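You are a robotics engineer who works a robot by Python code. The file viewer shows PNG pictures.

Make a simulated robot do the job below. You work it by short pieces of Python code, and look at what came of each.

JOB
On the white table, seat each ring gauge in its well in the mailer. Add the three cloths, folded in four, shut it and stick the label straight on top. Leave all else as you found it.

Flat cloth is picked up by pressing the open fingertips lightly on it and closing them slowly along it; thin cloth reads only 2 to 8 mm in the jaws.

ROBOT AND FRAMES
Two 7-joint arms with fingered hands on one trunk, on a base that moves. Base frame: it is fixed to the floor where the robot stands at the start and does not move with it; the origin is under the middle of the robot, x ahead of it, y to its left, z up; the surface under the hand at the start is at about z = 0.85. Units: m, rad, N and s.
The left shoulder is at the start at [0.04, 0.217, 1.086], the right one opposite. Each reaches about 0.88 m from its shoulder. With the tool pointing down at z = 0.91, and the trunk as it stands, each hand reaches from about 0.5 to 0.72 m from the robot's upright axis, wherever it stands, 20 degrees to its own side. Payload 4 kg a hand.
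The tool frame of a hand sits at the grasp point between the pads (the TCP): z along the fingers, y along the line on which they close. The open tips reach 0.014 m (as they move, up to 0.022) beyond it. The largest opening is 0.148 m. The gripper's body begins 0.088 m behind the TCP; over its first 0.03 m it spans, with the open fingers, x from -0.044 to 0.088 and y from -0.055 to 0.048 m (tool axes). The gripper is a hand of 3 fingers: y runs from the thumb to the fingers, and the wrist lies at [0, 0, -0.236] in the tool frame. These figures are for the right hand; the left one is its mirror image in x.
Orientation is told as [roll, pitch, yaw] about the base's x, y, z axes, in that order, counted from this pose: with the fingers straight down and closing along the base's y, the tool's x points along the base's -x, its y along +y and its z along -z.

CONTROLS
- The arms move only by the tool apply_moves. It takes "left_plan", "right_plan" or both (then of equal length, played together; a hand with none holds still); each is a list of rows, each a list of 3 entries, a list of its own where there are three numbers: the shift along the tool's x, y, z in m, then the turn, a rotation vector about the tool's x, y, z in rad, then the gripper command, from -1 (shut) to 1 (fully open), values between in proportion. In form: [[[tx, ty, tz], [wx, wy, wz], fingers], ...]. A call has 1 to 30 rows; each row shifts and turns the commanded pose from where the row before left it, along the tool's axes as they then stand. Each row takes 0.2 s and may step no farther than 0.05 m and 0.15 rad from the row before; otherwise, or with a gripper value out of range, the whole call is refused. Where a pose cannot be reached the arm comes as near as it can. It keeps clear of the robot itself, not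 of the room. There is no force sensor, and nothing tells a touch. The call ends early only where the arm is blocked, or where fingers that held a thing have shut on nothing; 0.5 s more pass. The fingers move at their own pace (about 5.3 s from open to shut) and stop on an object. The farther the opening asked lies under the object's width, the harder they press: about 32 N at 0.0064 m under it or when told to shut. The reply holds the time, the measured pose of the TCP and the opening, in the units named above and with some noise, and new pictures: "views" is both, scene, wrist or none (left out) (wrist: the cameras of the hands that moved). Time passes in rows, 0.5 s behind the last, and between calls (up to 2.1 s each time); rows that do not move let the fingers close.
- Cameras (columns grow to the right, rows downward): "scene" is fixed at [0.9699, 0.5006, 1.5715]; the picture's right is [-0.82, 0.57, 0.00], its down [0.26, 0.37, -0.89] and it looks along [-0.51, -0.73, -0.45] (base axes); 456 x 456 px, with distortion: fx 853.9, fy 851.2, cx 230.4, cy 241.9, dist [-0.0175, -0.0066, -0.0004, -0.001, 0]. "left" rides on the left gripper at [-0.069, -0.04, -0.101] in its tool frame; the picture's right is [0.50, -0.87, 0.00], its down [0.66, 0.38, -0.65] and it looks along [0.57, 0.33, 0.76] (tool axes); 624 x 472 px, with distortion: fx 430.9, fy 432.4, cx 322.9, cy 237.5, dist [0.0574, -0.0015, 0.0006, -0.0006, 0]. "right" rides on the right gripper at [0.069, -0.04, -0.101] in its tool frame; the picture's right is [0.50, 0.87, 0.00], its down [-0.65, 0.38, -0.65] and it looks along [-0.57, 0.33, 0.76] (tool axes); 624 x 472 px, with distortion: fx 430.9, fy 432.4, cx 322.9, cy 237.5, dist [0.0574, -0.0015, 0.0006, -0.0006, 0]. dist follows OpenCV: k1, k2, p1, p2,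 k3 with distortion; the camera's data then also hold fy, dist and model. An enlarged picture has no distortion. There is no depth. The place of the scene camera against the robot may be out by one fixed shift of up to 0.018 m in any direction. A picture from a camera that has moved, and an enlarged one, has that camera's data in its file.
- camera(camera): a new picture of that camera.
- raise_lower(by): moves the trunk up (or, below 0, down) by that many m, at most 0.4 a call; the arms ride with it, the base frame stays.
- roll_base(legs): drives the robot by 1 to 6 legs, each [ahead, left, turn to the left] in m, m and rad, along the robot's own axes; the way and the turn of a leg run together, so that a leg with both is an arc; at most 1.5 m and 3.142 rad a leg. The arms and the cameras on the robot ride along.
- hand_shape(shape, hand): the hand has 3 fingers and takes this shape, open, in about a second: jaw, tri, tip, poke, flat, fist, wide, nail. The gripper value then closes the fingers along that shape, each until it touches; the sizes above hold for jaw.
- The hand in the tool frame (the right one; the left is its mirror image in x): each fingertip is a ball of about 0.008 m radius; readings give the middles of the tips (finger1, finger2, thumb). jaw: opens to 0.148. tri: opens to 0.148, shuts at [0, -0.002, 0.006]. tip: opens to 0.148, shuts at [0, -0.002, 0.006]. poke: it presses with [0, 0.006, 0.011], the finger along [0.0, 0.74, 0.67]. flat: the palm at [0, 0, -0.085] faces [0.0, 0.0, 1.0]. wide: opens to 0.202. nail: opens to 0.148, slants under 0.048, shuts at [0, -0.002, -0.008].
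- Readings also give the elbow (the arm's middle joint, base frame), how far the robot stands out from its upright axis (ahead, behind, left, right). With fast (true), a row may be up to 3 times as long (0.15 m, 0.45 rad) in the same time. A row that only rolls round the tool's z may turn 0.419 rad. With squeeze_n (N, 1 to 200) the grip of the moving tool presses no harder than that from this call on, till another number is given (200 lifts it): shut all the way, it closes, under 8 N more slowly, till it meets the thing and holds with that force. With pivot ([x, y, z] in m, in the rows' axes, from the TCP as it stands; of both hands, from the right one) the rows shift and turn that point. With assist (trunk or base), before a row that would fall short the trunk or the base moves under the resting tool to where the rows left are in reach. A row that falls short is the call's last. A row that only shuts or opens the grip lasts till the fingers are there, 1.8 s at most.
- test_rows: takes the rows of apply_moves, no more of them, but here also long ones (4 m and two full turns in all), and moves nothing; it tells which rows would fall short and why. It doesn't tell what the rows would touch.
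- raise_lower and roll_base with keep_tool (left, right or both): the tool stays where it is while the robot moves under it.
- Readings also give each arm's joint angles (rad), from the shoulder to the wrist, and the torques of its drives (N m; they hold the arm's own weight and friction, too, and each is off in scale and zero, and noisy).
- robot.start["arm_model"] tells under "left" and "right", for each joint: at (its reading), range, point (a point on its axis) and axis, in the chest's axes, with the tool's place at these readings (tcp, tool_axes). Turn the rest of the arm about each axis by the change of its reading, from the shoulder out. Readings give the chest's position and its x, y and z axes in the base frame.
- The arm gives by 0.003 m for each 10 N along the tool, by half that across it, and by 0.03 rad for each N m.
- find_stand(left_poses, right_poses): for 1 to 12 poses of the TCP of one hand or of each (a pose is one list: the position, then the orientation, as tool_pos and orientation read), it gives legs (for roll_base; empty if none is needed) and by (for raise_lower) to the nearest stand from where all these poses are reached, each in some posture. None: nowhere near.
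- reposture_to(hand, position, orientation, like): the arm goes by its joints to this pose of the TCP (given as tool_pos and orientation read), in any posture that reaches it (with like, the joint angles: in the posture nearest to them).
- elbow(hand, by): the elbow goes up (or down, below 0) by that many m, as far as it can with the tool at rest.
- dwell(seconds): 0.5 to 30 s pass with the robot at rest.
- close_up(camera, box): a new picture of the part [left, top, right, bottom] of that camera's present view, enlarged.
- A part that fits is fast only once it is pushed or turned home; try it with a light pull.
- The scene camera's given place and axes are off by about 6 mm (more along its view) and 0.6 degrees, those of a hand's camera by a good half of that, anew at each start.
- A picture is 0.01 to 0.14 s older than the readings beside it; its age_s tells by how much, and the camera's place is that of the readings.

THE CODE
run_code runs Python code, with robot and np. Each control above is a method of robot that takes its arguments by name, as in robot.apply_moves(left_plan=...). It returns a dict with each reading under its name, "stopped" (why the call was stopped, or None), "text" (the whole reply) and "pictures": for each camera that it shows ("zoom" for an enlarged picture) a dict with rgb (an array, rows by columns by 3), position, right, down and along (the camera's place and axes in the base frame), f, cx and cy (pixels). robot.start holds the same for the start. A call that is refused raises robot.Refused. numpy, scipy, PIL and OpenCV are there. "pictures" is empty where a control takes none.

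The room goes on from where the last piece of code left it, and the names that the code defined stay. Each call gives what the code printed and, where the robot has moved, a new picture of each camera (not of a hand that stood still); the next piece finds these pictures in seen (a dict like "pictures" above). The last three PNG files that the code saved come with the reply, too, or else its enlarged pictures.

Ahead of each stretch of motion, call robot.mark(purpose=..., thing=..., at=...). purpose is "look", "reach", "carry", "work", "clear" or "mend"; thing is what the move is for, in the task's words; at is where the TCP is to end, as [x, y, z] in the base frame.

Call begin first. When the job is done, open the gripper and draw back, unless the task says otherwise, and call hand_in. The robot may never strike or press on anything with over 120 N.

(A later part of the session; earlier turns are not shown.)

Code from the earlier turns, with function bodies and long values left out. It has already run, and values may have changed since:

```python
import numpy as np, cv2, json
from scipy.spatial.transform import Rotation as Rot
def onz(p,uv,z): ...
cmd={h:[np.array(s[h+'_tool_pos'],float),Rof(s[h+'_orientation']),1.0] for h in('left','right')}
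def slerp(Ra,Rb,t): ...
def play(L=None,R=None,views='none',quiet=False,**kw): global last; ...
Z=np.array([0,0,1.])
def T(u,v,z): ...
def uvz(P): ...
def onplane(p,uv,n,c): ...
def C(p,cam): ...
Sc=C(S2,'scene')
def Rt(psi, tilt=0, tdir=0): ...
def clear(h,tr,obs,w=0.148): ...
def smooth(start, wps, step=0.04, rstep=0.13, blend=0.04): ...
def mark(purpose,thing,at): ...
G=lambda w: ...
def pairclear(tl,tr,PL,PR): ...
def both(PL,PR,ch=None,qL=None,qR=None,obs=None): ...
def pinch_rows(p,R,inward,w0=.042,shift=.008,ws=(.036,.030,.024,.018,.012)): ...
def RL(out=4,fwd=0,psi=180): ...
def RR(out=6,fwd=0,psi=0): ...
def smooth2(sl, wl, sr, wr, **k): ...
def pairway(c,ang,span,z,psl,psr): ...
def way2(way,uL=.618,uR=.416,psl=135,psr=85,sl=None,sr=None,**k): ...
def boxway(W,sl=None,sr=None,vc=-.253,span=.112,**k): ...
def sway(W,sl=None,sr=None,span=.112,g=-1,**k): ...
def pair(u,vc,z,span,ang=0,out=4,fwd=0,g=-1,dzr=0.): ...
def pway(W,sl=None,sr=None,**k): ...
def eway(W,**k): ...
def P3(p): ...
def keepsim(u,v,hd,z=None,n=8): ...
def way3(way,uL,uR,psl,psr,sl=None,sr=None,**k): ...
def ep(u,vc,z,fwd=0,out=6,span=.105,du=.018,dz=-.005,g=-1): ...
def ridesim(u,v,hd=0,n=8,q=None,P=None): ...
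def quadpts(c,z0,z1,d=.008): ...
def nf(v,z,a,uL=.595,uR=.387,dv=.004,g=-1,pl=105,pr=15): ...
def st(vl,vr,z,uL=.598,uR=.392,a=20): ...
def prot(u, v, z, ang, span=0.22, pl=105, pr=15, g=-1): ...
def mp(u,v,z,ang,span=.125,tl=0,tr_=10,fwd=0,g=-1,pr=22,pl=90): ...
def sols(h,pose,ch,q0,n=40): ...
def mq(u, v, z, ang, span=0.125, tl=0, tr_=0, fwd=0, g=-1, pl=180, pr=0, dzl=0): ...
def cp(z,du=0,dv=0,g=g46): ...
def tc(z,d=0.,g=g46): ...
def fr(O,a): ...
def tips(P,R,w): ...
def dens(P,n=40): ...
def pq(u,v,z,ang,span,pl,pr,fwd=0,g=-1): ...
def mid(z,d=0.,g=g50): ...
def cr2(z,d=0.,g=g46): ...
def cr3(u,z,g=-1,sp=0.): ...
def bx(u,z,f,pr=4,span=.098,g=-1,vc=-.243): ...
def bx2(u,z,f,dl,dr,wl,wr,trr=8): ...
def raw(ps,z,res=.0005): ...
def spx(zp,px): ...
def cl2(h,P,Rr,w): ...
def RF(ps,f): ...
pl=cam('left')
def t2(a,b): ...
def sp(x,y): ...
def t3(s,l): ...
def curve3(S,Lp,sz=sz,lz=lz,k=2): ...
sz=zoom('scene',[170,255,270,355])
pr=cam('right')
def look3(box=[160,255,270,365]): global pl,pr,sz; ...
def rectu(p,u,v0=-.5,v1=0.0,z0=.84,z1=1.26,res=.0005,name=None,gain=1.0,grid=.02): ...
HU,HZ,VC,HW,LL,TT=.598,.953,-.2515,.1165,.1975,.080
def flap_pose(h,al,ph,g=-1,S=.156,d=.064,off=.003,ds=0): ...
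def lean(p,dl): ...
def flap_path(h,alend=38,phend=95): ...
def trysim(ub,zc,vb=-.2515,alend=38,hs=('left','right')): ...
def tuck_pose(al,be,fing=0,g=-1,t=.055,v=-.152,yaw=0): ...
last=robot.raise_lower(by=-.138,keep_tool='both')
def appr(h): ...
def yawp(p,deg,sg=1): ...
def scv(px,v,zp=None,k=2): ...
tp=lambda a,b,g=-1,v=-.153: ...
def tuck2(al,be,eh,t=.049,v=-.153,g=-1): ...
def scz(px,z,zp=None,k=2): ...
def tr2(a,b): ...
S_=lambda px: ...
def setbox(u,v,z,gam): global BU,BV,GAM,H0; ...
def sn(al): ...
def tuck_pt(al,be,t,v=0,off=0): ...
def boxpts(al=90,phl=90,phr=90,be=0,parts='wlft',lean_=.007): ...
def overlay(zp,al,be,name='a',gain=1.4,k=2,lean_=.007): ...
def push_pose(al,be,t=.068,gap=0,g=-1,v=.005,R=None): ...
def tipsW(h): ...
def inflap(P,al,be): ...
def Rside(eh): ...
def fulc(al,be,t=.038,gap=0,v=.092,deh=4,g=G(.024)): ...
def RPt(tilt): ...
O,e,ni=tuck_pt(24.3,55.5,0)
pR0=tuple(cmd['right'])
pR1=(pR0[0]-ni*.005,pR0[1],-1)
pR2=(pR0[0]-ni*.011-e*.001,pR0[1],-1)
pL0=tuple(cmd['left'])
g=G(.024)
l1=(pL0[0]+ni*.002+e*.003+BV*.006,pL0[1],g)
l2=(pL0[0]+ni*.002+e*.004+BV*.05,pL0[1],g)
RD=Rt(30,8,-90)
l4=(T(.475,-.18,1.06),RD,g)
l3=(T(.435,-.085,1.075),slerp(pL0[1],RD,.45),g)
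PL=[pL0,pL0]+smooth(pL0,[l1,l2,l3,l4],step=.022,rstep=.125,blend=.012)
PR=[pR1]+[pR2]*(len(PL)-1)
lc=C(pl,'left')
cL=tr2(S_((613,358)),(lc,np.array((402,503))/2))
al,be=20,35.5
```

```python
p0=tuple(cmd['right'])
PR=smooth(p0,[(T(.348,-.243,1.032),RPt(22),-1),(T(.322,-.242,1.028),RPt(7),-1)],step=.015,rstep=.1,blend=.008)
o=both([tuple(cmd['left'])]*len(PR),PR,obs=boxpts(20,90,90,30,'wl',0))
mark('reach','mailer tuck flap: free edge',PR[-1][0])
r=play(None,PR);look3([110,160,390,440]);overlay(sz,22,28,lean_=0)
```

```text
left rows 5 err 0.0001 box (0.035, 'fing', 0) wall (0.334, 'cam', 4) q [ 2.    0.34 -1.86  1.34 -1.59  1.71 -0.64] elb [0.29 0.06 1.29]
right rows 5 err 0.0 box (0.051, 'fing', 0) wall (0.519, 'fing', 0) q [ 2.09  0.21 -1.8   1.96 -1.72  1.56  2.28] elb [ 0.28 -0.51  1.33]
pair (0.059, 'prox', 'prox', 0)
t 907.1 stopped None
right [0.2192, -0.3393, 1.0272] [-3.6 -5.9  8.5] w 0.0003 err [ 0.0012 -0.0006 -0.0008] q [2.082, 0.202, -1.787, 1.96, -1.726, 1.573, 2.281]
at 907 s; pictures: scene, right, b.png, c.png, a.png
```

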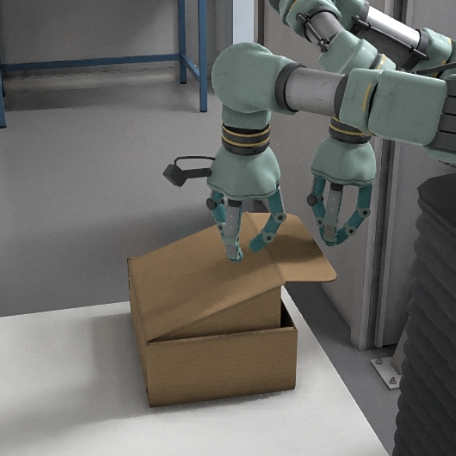

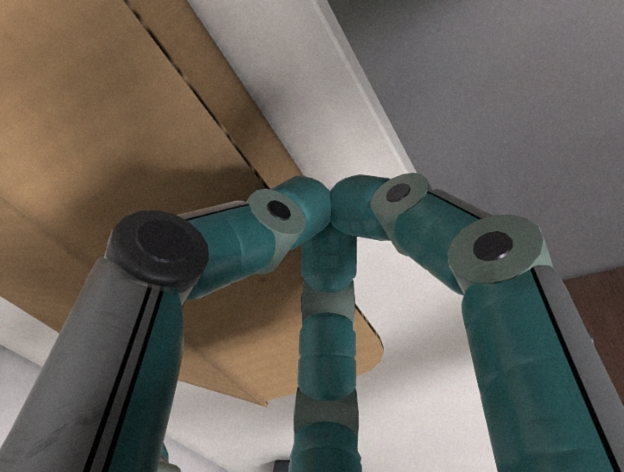

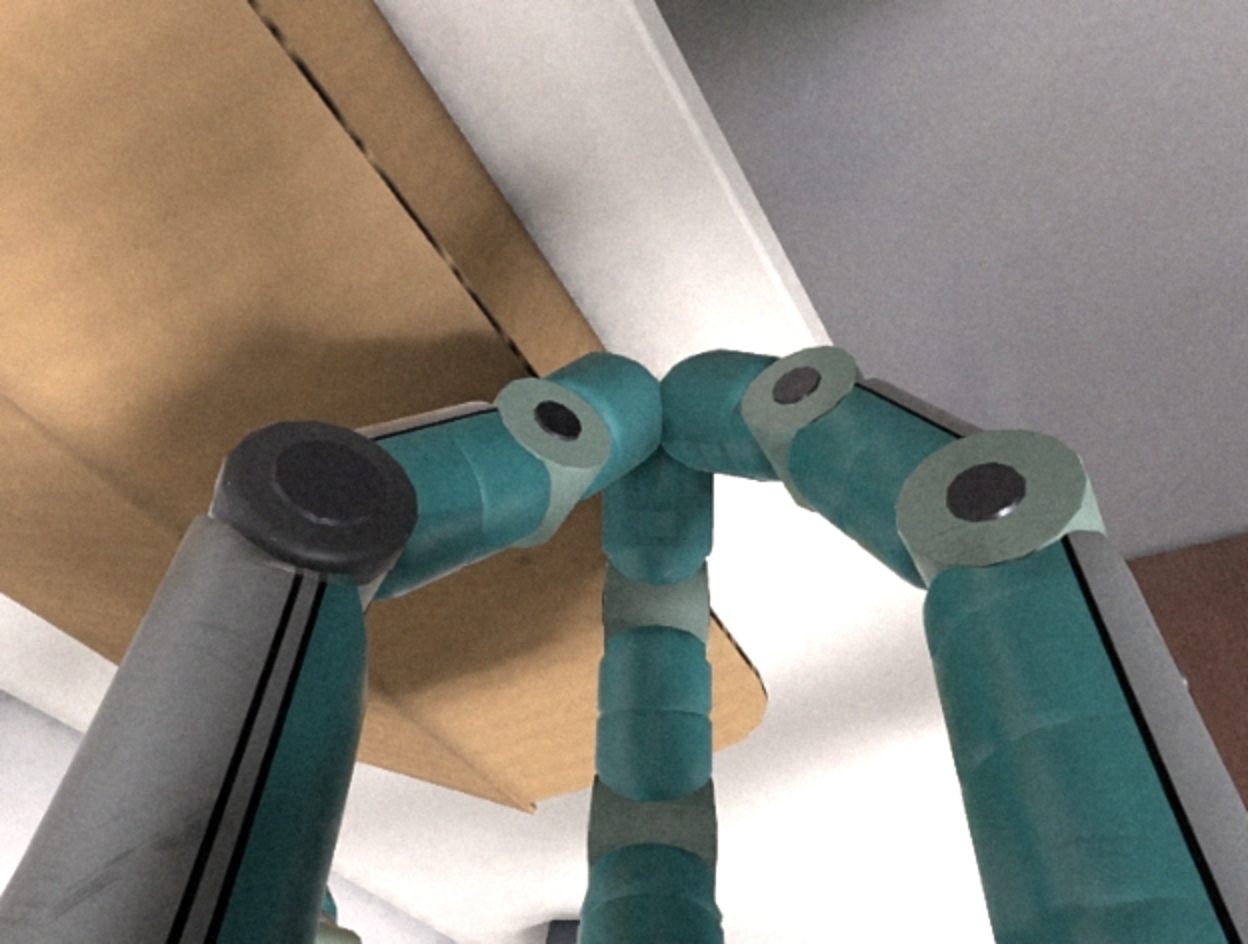

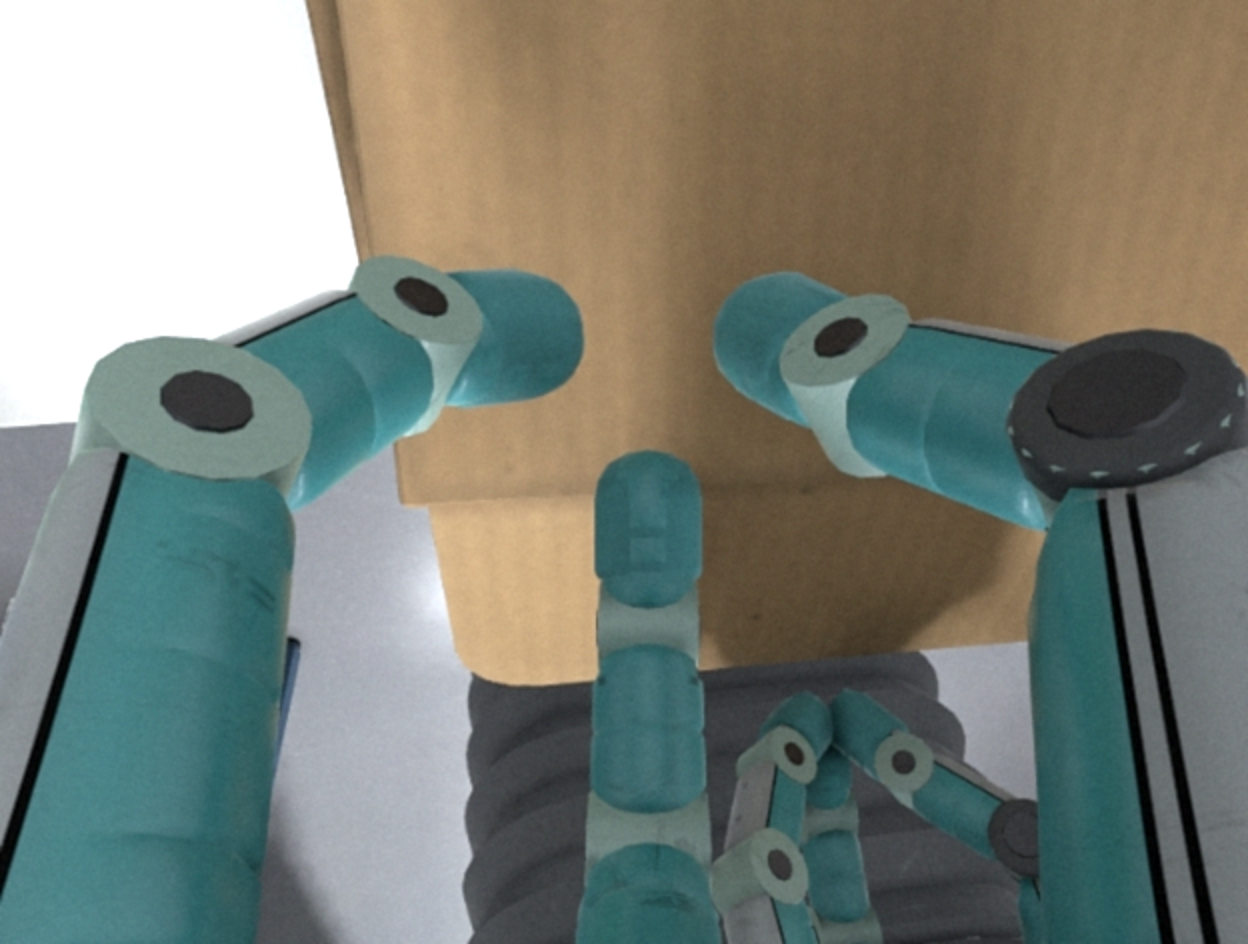

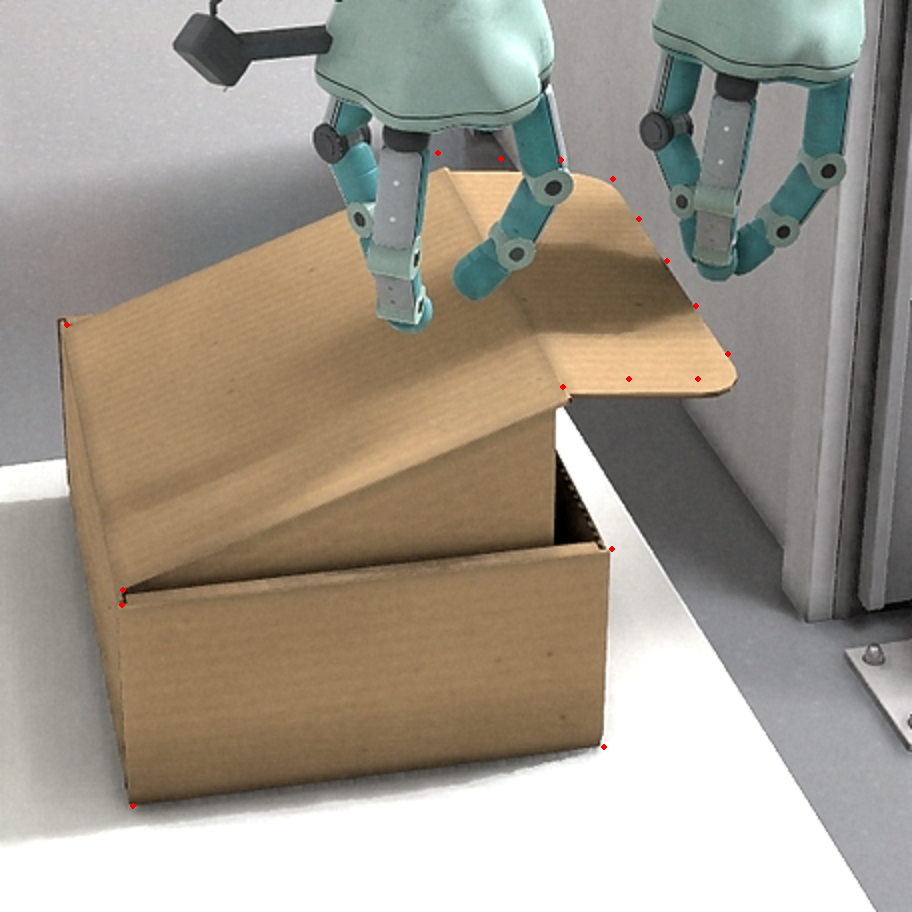

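```python
print(scv((705,395),-.138),scv((630,396),-.138),scv((570,398),-.1335))
def edge_pose(al,be,dh,tilt,off=(-.013,-.003),v=.005):
    E=tuck_pt(al,be,TT,v)[0]+BU*dh;R=RPt(tilt)
    tp=np.array([[.007,.004,.006],[-.007,.004,.006],[0,-.008,.006]])@R.T;k=np.argsort(-(tp@BU))[:2]
    return (E+BU*off[0]+Z*off[1]-tp[k].mean(0),R,-1)
e0=edge_pose(20,26.5,0,3,off=(-.021,-.003));e1=edge_pose(20,26.5,0,3)
EP=[edge_pose(20.5,36,.001,3),edge_pose(21.5,46,.003,3),edge_pose(22.5,55,.004,4),edge_pose(24,64,.005,6),edge_pose(25.5,73,.006,9)]
print([uvz(p[0]).round(4).tolist() for p in [e0,e1]+EP])
PR=smooth(cmd['right'],[e0,e1],step=.012,blend=.004)+EP
o=both([tuple(cmd['left'])]*len(PR),PR,obs=boxpts(22,90,90,30,'wl',0))
mark('work','mailer tuck flap: fold in',PR[-1][0])
r=play(None,PR);look3([110,180,370,440]);setbox(.614,-.258,.950,-2.4);overlay(sz,25.5,73,lean_=.006);setbox(.608,-.258,.950,-2.4);print(r['right_joint torques'])
```

```text
[ 0.366  -0.138   1.0083] [ 0.399  -0.138   1.0124] [ 0.4265 -0.1335  1.0177]
[[0.318, -0.2409, 1.0113], [0.326, -0.2413, 1.0113], [0.33, -0.2414, 1.0006], [0.3376, -0.2417, 0.992], [0.3451, -0.2421, 0.9853], [0.3541, -0.2424, 0.9815], [0.3642, -0.2429, 0.9783]]
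left rows 8 err 0.0001 box (0.029, 'fing', 0) wall (0.334, 'cam', 7) q [ 2.    0.34 -1.86  1.34 -1.59  1.71 -0.64] elb [0.29 0.06 1.29]
right rows 8 err 0.0001 box (0.035, 'fing', 7) wall (0.51, 'fing', 7) q [ 1.98  0.19 -1.88  1.88 -1.83  1.49  2.26] elb [ 0.3  -0.51  1.29]
pair (0.047, 'prox', 'palm', 7)
t 909.2 stopped None
right [0.2571, -0.3534, 0.9775] [-4.6 -7.4  8.6] w 0.0003 err [-0.0002  0.0007 -0.0008] q [1.984, 0.185, -1.874, 1.885, -1.833, 1.499, 2.267]
[18.89, 3.14, 4.77, -1.14, -1.16, -0.29, -0.26]
at 909 s; pictures: scene, right, b.png, c.png, a.png
```

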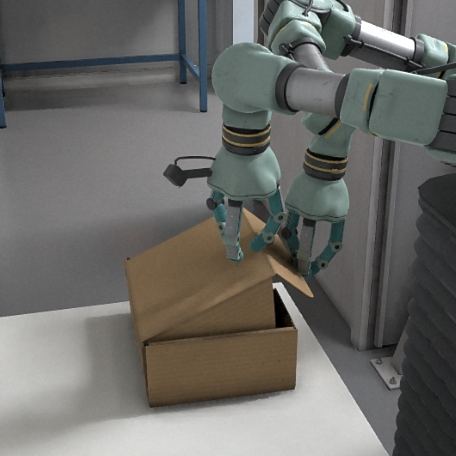

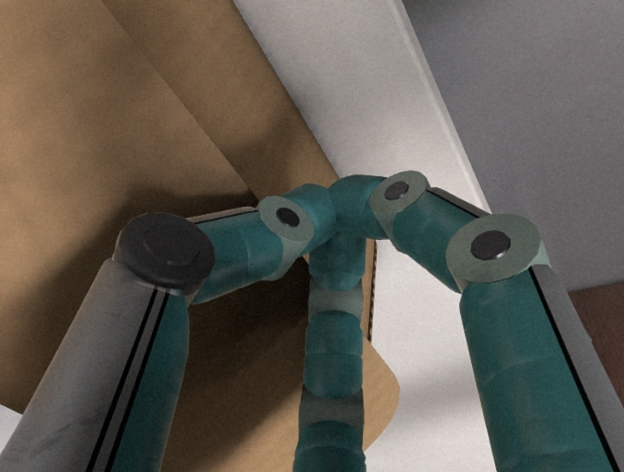

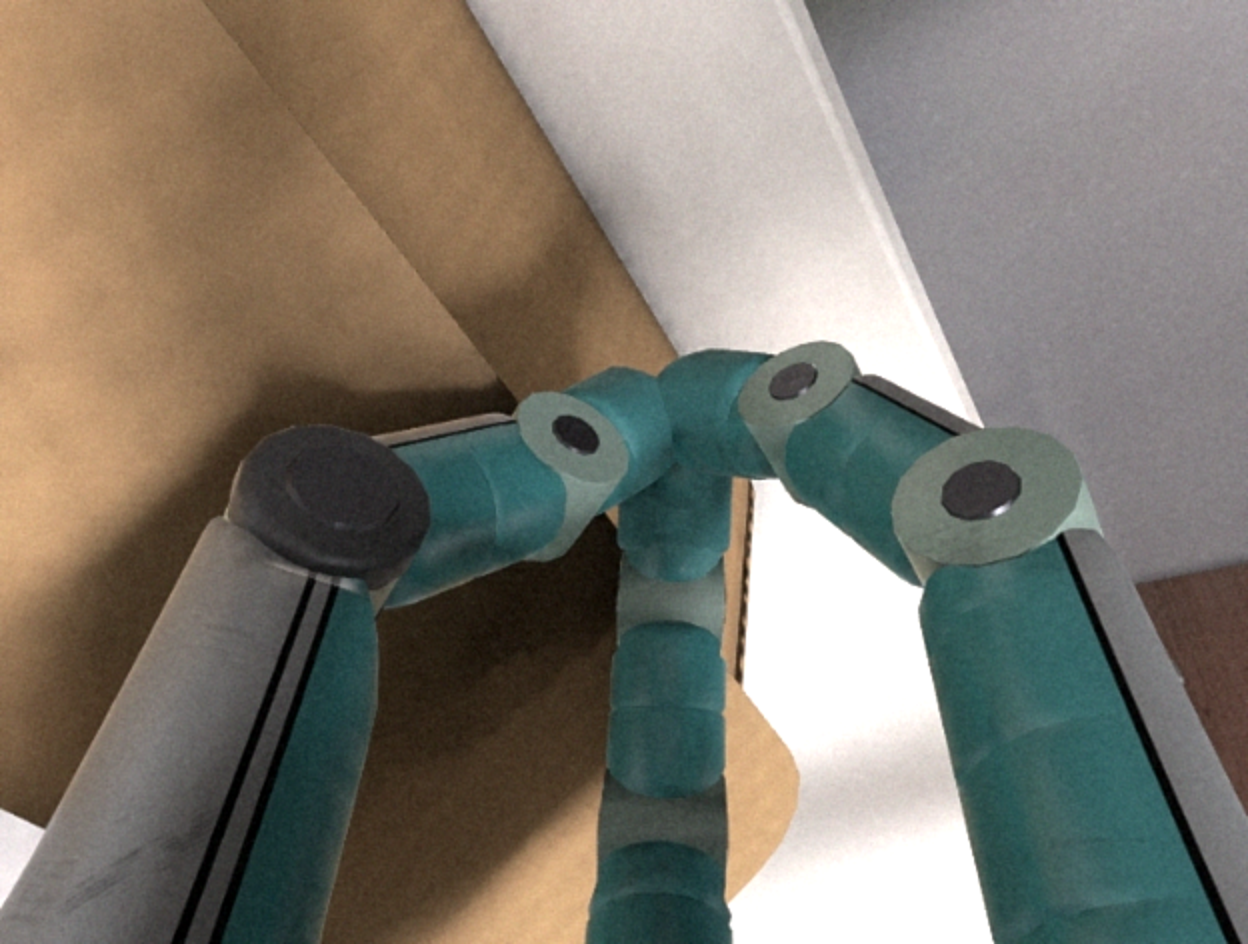

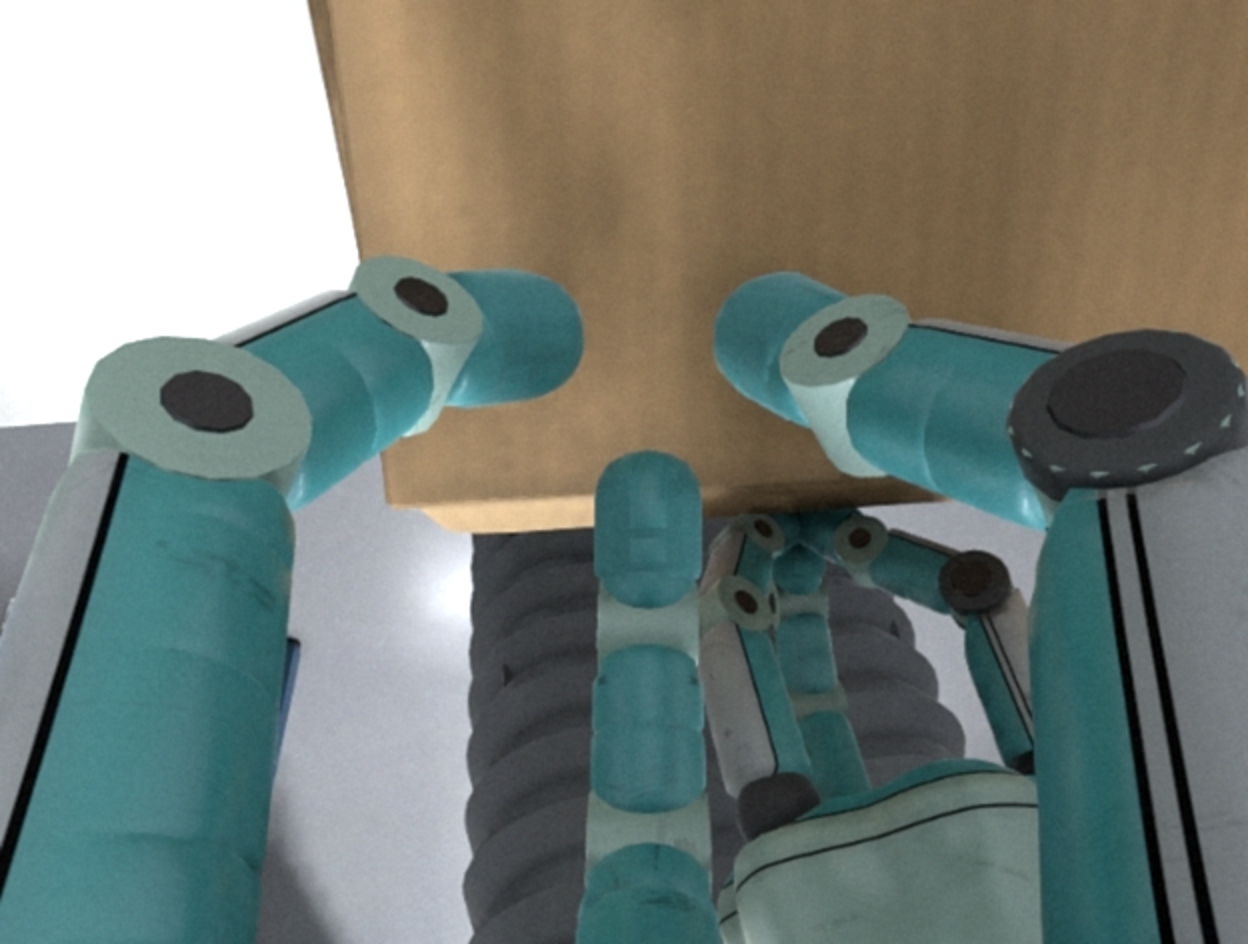

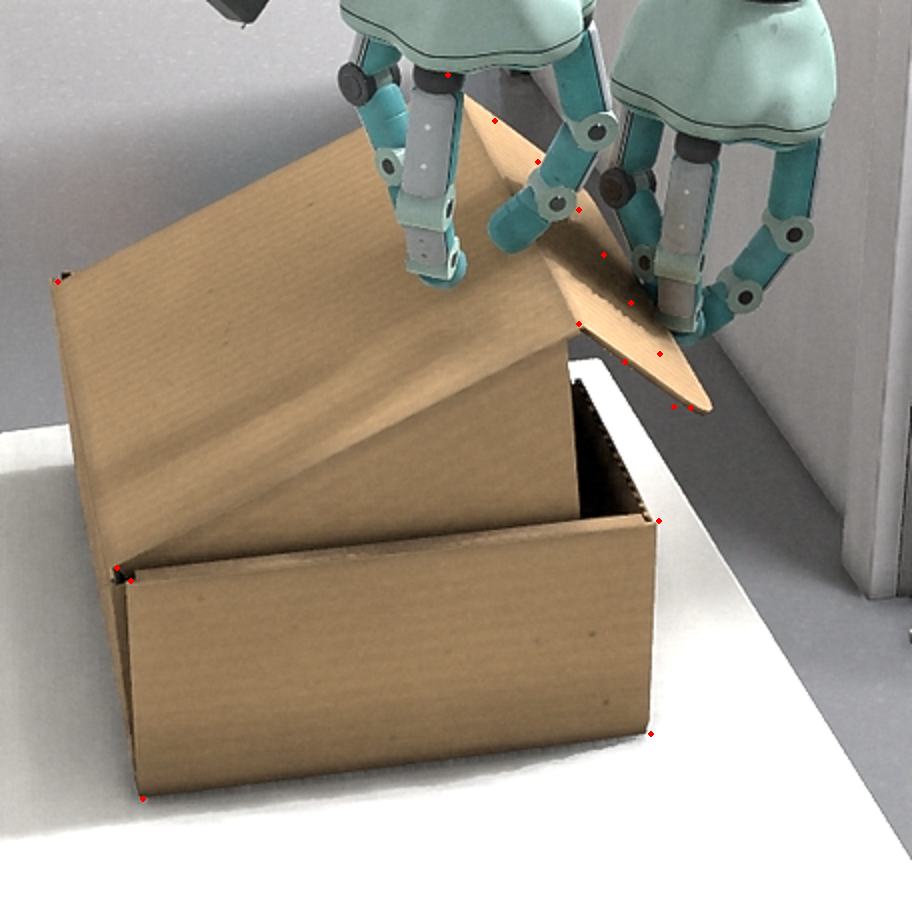

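```python
EP=[edge_pose(26.5,79,.007,11,(-.012,-.003)),edge_pose(27.7,86,.007,14,(-.011,-.003)),edge_pose(28.7,93,.007,17,(-.010,-.003)),edge_pose(29.4,99,.007,20,(-.009,-.003)),edge_pose(29.6,103,.007,22,(-.009,-.003))]
print([uvz(p[0]).round(4).tolist() for p in EP])
o=both([tuple(cmd['left'])]*len(EP),EP,obs=boxpts(29,90,90,30,'wl',0))
r=play(None,EP);look3([110,180,370,440]);setbox(.615,-.258,.950,-2.4);overlay(sz,29.6,103,lean_=.007);setbox(.608,-.258,.950,-2.4);print(r['right_joint torques'])
```

```text
[[0.3729, -0.2432, 0.9768], [0.3821, -0.2436, 0.9756], [0.3919, -0.244, 0.9743], [0.4006, -0.2444, 0.9732], [0.4058, -0.2446, 0.9719]]
left rows 5 err 0.0001 box (0.006, 'fing', 0) wall (0.334, 'cam', 4) q [ 2.    0.33 -1.86  1.34 -1.59  1.71 -0.64] elb [0.29 0.06 1.29]
right rows 5 err 0.0 box (0.005, 'fing', 4) wall (0.469, 'fing', 4) q [ 2.    0.17 -1.96  1.92 -2.07  1.44  2.42] elb [ 0.3  -0.5   1.29]
pair (0.039, 'prox', 'palm', 4)
t 910.8 stopped None
right [0.2955, -0.3702, 0.9709] [-11.8 -18.6  10.4] w 0.0006 err [-0.0002  0.     -0.001 ] q [2.016, 0.157, -1.965, 1.934, -2.061, 1.429, 2.435]
[19.18, 3.22, 4.8, -0.96, -1.02, -0.12, -0.35]
at 911 s; pictures: scene, right, b.png, c.png, a.png
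```

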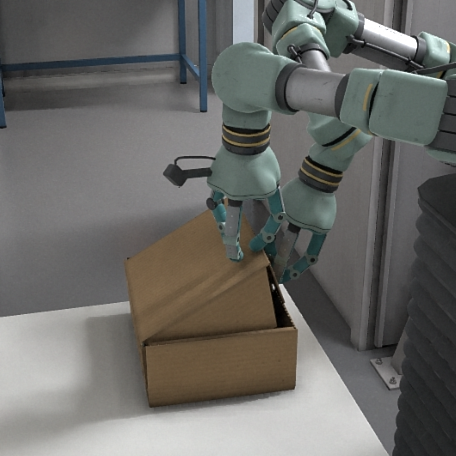

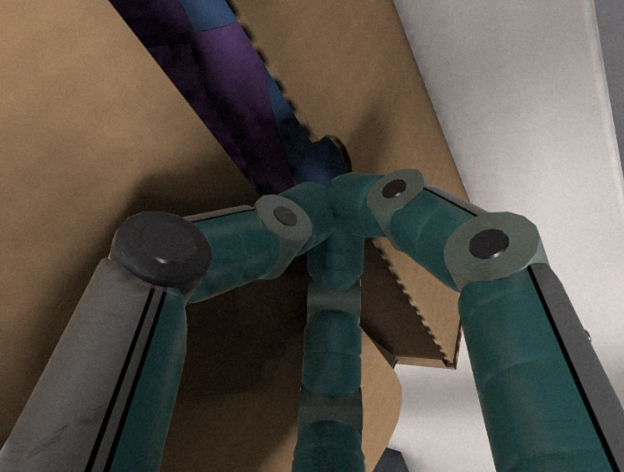

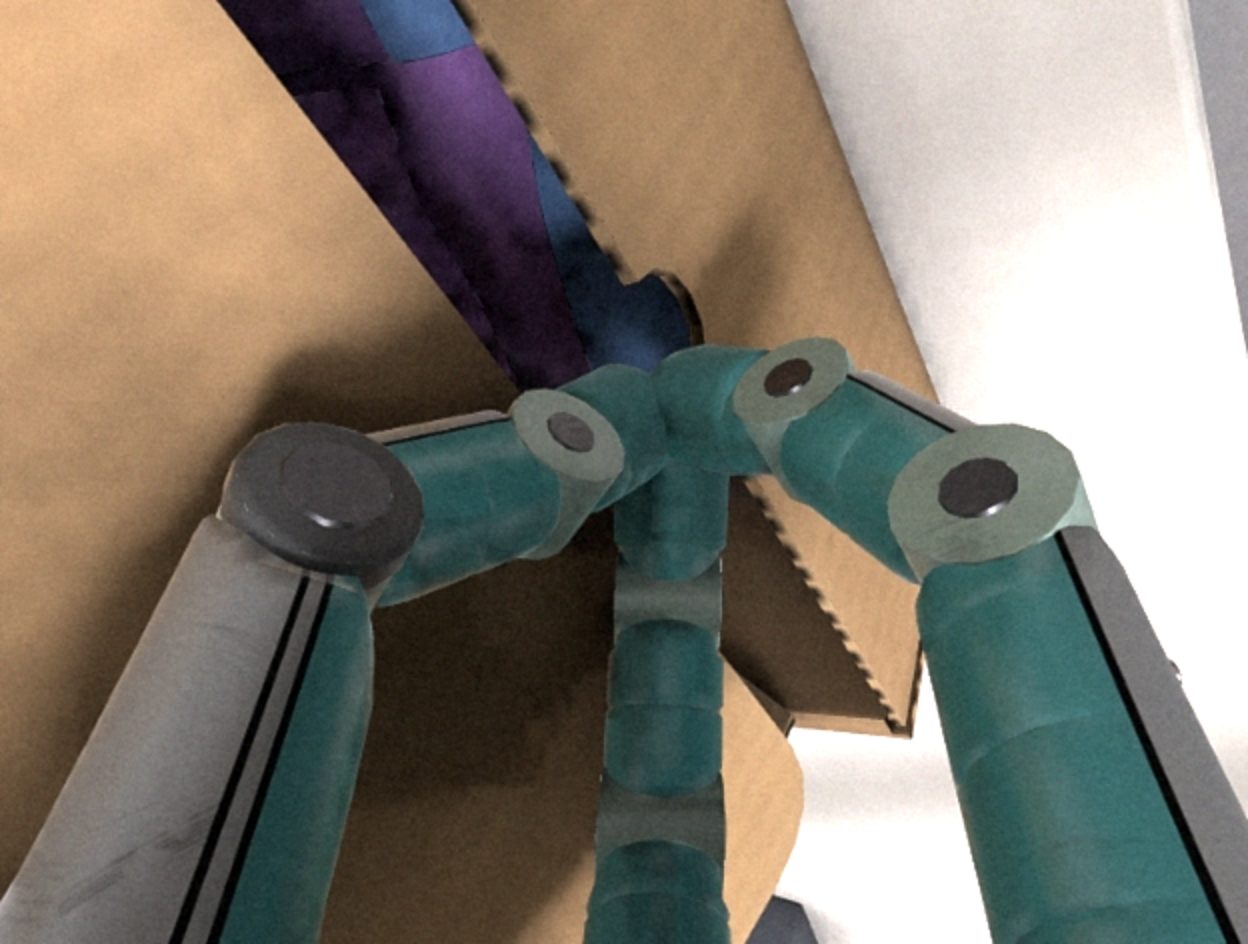

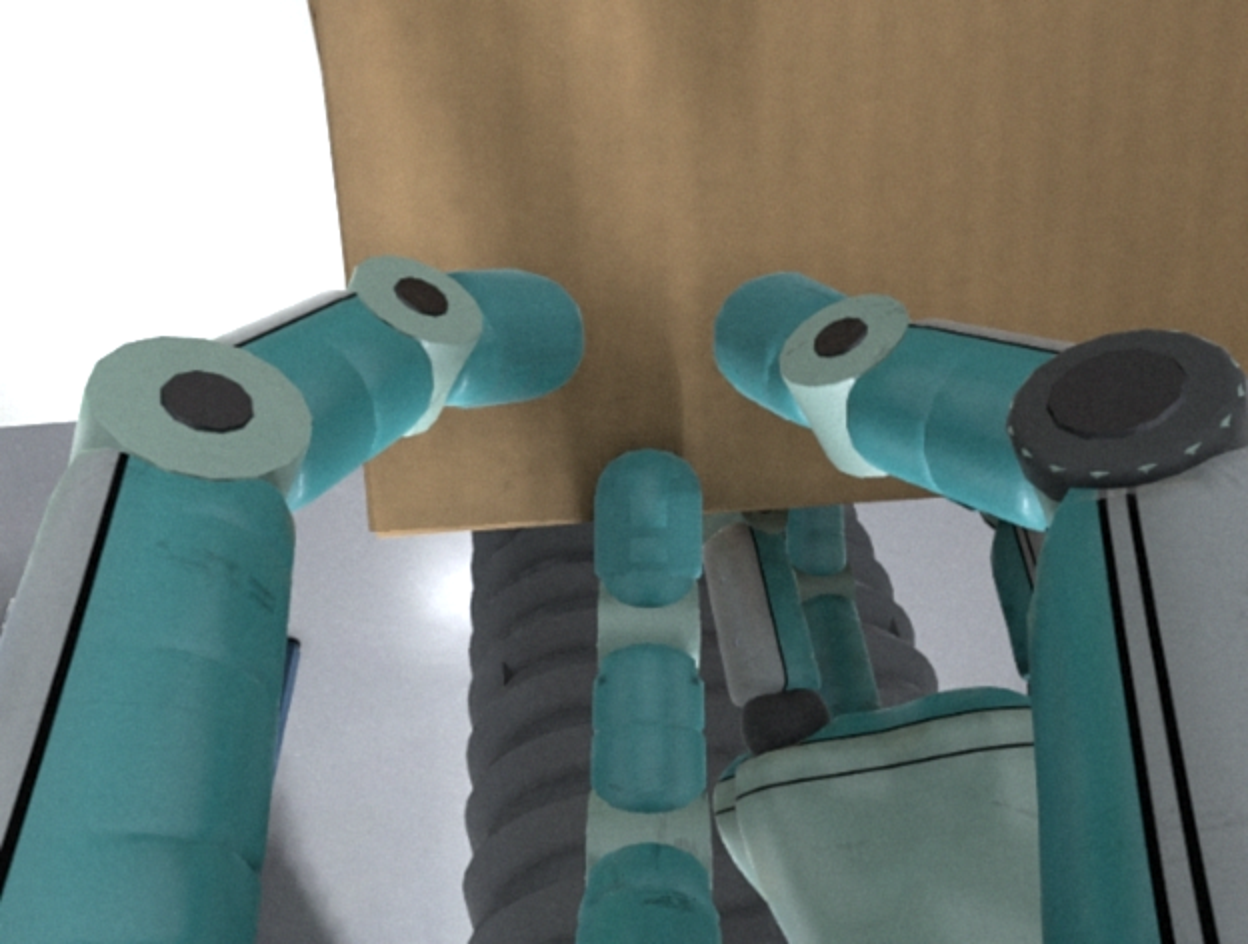

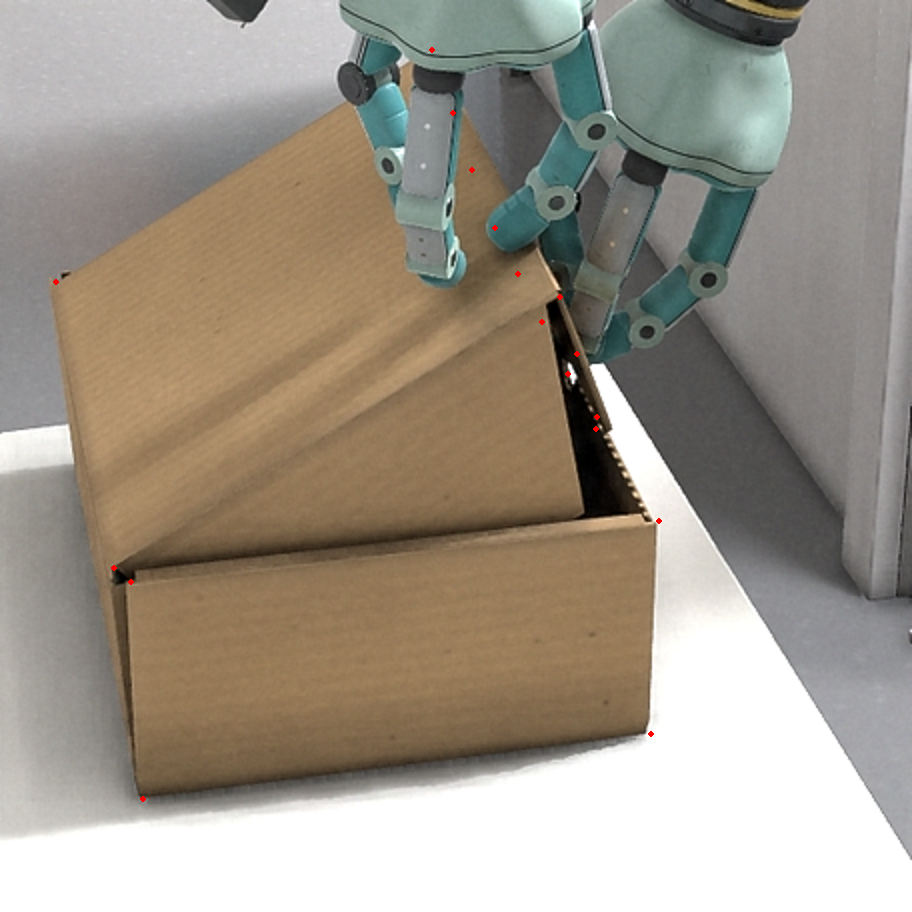

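```python
pc=C(pr,'right');lc=C(pl,'left')
print('crease',tr2(S_((560,291)),(lc,np.array((371,532))/2)))
setbox(.615,-.258,.950,-2.4)
def bxy(P): d=P-H0;return np.round([d@BU,d@BV,P[2]],4)
for px in((222,5),(400,235),(520,388),(722,652),(785,728)): print('edge',[bxy(onz(pc,np.array(px)/2,z)) for z in(.968,.973)])
for px in((470,25),(600,250),(770,515),(893,725)): print('rim inner',bxy(onz(pc,np.array(px)/2,.951)))
print('notch',bxy(onz(pc,np.array((625,282))/2,.951)))
print('scene corner',bxy(onplane(Sc,spx(sz,np.array((609,432))/2),BV,H0@BV+.098)))
print([bxy(p) for p in tipsW('right')],[bxy(p) for p in tipsW('left')])
print(bxy(tuck_pt(30,100,TT)[0]),bxy(tuck_pt(30,100,0)[0]))
```

```text
crease (array([ 0.448 , -0.1346,  1.0491]), np.float64(0.0001))
edge [array([-0.1927, -0.0684,  0.968 ]), array([-0.1983, -0.0684,  0.973 ])]
edge [array([-0.1926, -0.0377,  0.968 ]), array([-0.1981, -0.0395,  0.973 ])]
edge [array([-0.1928, -0.0092,  0.968 ]), array([-0.1984, -0.0128,  0.973 ])]
edge [array([-0.1924,  0.0652,  0.968 ]), array([-0.198 ,  0.0571,  0.973 ])]
edge [array([-0.1936,  0.0957,  0.968 ]), array([-0.1991,  0.0857,  0.973 ])]
rim inner [-0.2082 -0.0527  0.951 ]
rim inner [-0.207  -0.0189  0.951 ]
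rim inner [-0.2083  0.0435  0.951 ]
rim inner [-0.2065  0.123   0.951 ]
notch [-0.2079 -0.0126  0.951 ]
scene corner [-0.1978  0.098   0.974 ]
[array([-0.2148,  0.003 ,  0.9642]), array([-0.2079,  0.0113,  0.9655]), array([-0.2065,  0.0011,  0.9676])] [array([-0.1342,  0.0868,  1.0514]), array([-0.1616,  0.0705,  1.0552]), array([-0.1322,  0.0536,  1.0567])]
[-0.1984 -0.      0.9736] [-0.171  -0.      1.0487]
at 911 s; pictures: none, as the robot has not moved
```

```python
pL0=tuple(cmd['left']);pR0=tuple(cmd['right'])
ball=tipsW('left')[1];s30,n30=sn(30);sb=(ball-H0)@s30;nb=-(ball-H0)@n30;print(sb,nb)
def lidpress(al,depth=0,R=None,sb_=None):
    s,n=sn(al);return (pL0[0]+(H0+s*(sb_ or sb)-n*(.0098-depth))-ball,pL0[1],pL0[2])
A=[29.5,28,26,24,22,20]
PL=[lidpress(a,.002,sb_=sb-.001*i) for i,a in enumerate(A)]
PR=[(pR0[0]+BU*d-Z*z,pR0[1],-1) for d,z in zip((.004,.007,.009,.009,.009,.008),(0,.001,.001,.001,.001,.001))]
o=both(PL,PR,obs=boxpts(parts='w'))
mark('work','mailer lid: tuck in and press shut',lidpress(0)[0])
r=play(PL,PR);look3([110,180,370,440]);overlay(sz,20,100,lean_=.007);print(r['left_joint torques'],r['right_joint torques'])
```

```text
0.19261118226968296 0.010319042281449989
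left rows 6 err 0.0001 box (0.067, 'fing', 5) wall (0.339, 'cam', 0) q [ 1.93  0.21 -1.83  1.35 -1.61  1.63 -0.46] elb [0.3  0.01 1.27]
right rows 6 err 0.0 box (0.002, 'fing', 1) wall (0.46, 'fing', 2) q [ 2.    0.17 -1.97  1.9  -2.06  1.41  2.4 ] elb [ 0.3 -0.5  1.3]
pair (-0.025, 'prox', 'palm', 5)
Traceback (most recent call last):
  File "code358", line 10, in <module>
    r=play(PL,PR);look3([110,180,370,440]);overlay(sz,20,100,lean_=.007);print(r['left_joint torques'],r['right_joint torques'])
  File "code3", line 46, in play
    r=robot.apply_moves(**a);last=r
Refused: row 1 steps farther than a row can; nothing moved
at 911 s; pictures: scene
```

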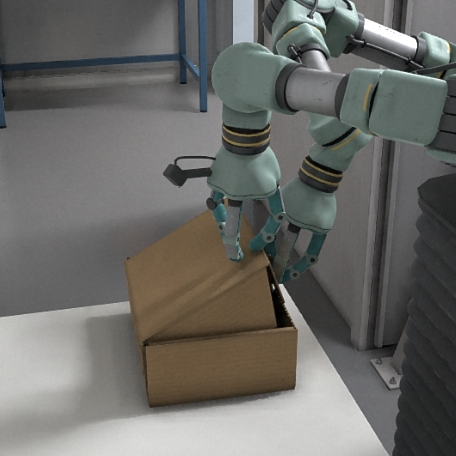

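```python
vb=(ball-H0)@BV
def lidpress(al,depth=0,sb_=None):
    s,n=sn(al);return (pL0[0]+(H0+BV*vb+s*(sb_ or sb)-n*(.0103-depth))-ball,pL0[1],pL0[2])
PL=[lidpress(a,.002,sb_=sb-.0012*i) for i,a in enumerate(A)]
print([uvz(p[0]).round(4).tolist() for p in [pL0]+PL])
o=both(PL,PR,obs=boxpts(parts='w'))
```

```text
[[0.475, -0.18, 1.06], [0.4731, -0.1799, 1.0568], [0.4715, -0.1799, 1.0519], [0.4693, -0.1798, 1.0456], [0.4674, -0.1797, 1.0392], [0.4656, -0.1796, 1.0328], [0.4641, -0.1795, 1.0264]]
left rows 6 err 0.0001 box (0.065, 'fing', 5) wall (0.335, 'cam', 0) q [ 1.95  0.37 -1.86  1.44 -1.61  1.63 -0.54] elb [0.29 0.07 1.27]
right rows 6 err 0.0 box (0.002, 'fing', 1) wall (0.46, 'fing', 2) q [ 2.    0.17 -1.97  1.9  -2.06  1.41  2.4 ] elb [ 0.3 -0.5  1.3]
pair (0.016, 'fing', 'prox', 5)
at 911 s; pictures: none, as the robot has not moved
```

```python
r=play(PL,PR);look3([110,180,370,440]);overlay(sz,20,100,lean_=.007);print(r['left_joint torques'],r['right_joint torques'])
```

```text
t 912.6 stopped None
left [0.3748, -0.3312, 1.0387] [-7.3  4.   9.5] w 0.0249 err [ 0.0018 -0.0018  0.0123] q [1.984, 0.372, -1.871, 1.438, -1.585, 1.634, -0.557]
right [0.3011, -0.3733, 0.9609] [-11.4 -17.8  10.2] w 0.0 err [-0.002 -0.    -0.01 ] q [1.99, 0.157, -1.977, 1.901, -2.059, 1.415, 2.412]
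[3.5, -1.57, -3.02, 1.32, 0.02, 0.31, 0.04] [27.17, 5.82, 9.29, -4.58, -2.76, -0.32, -0.51]
at 913 s; pictures: scene, right, left, b.png, c.png, a.png
```

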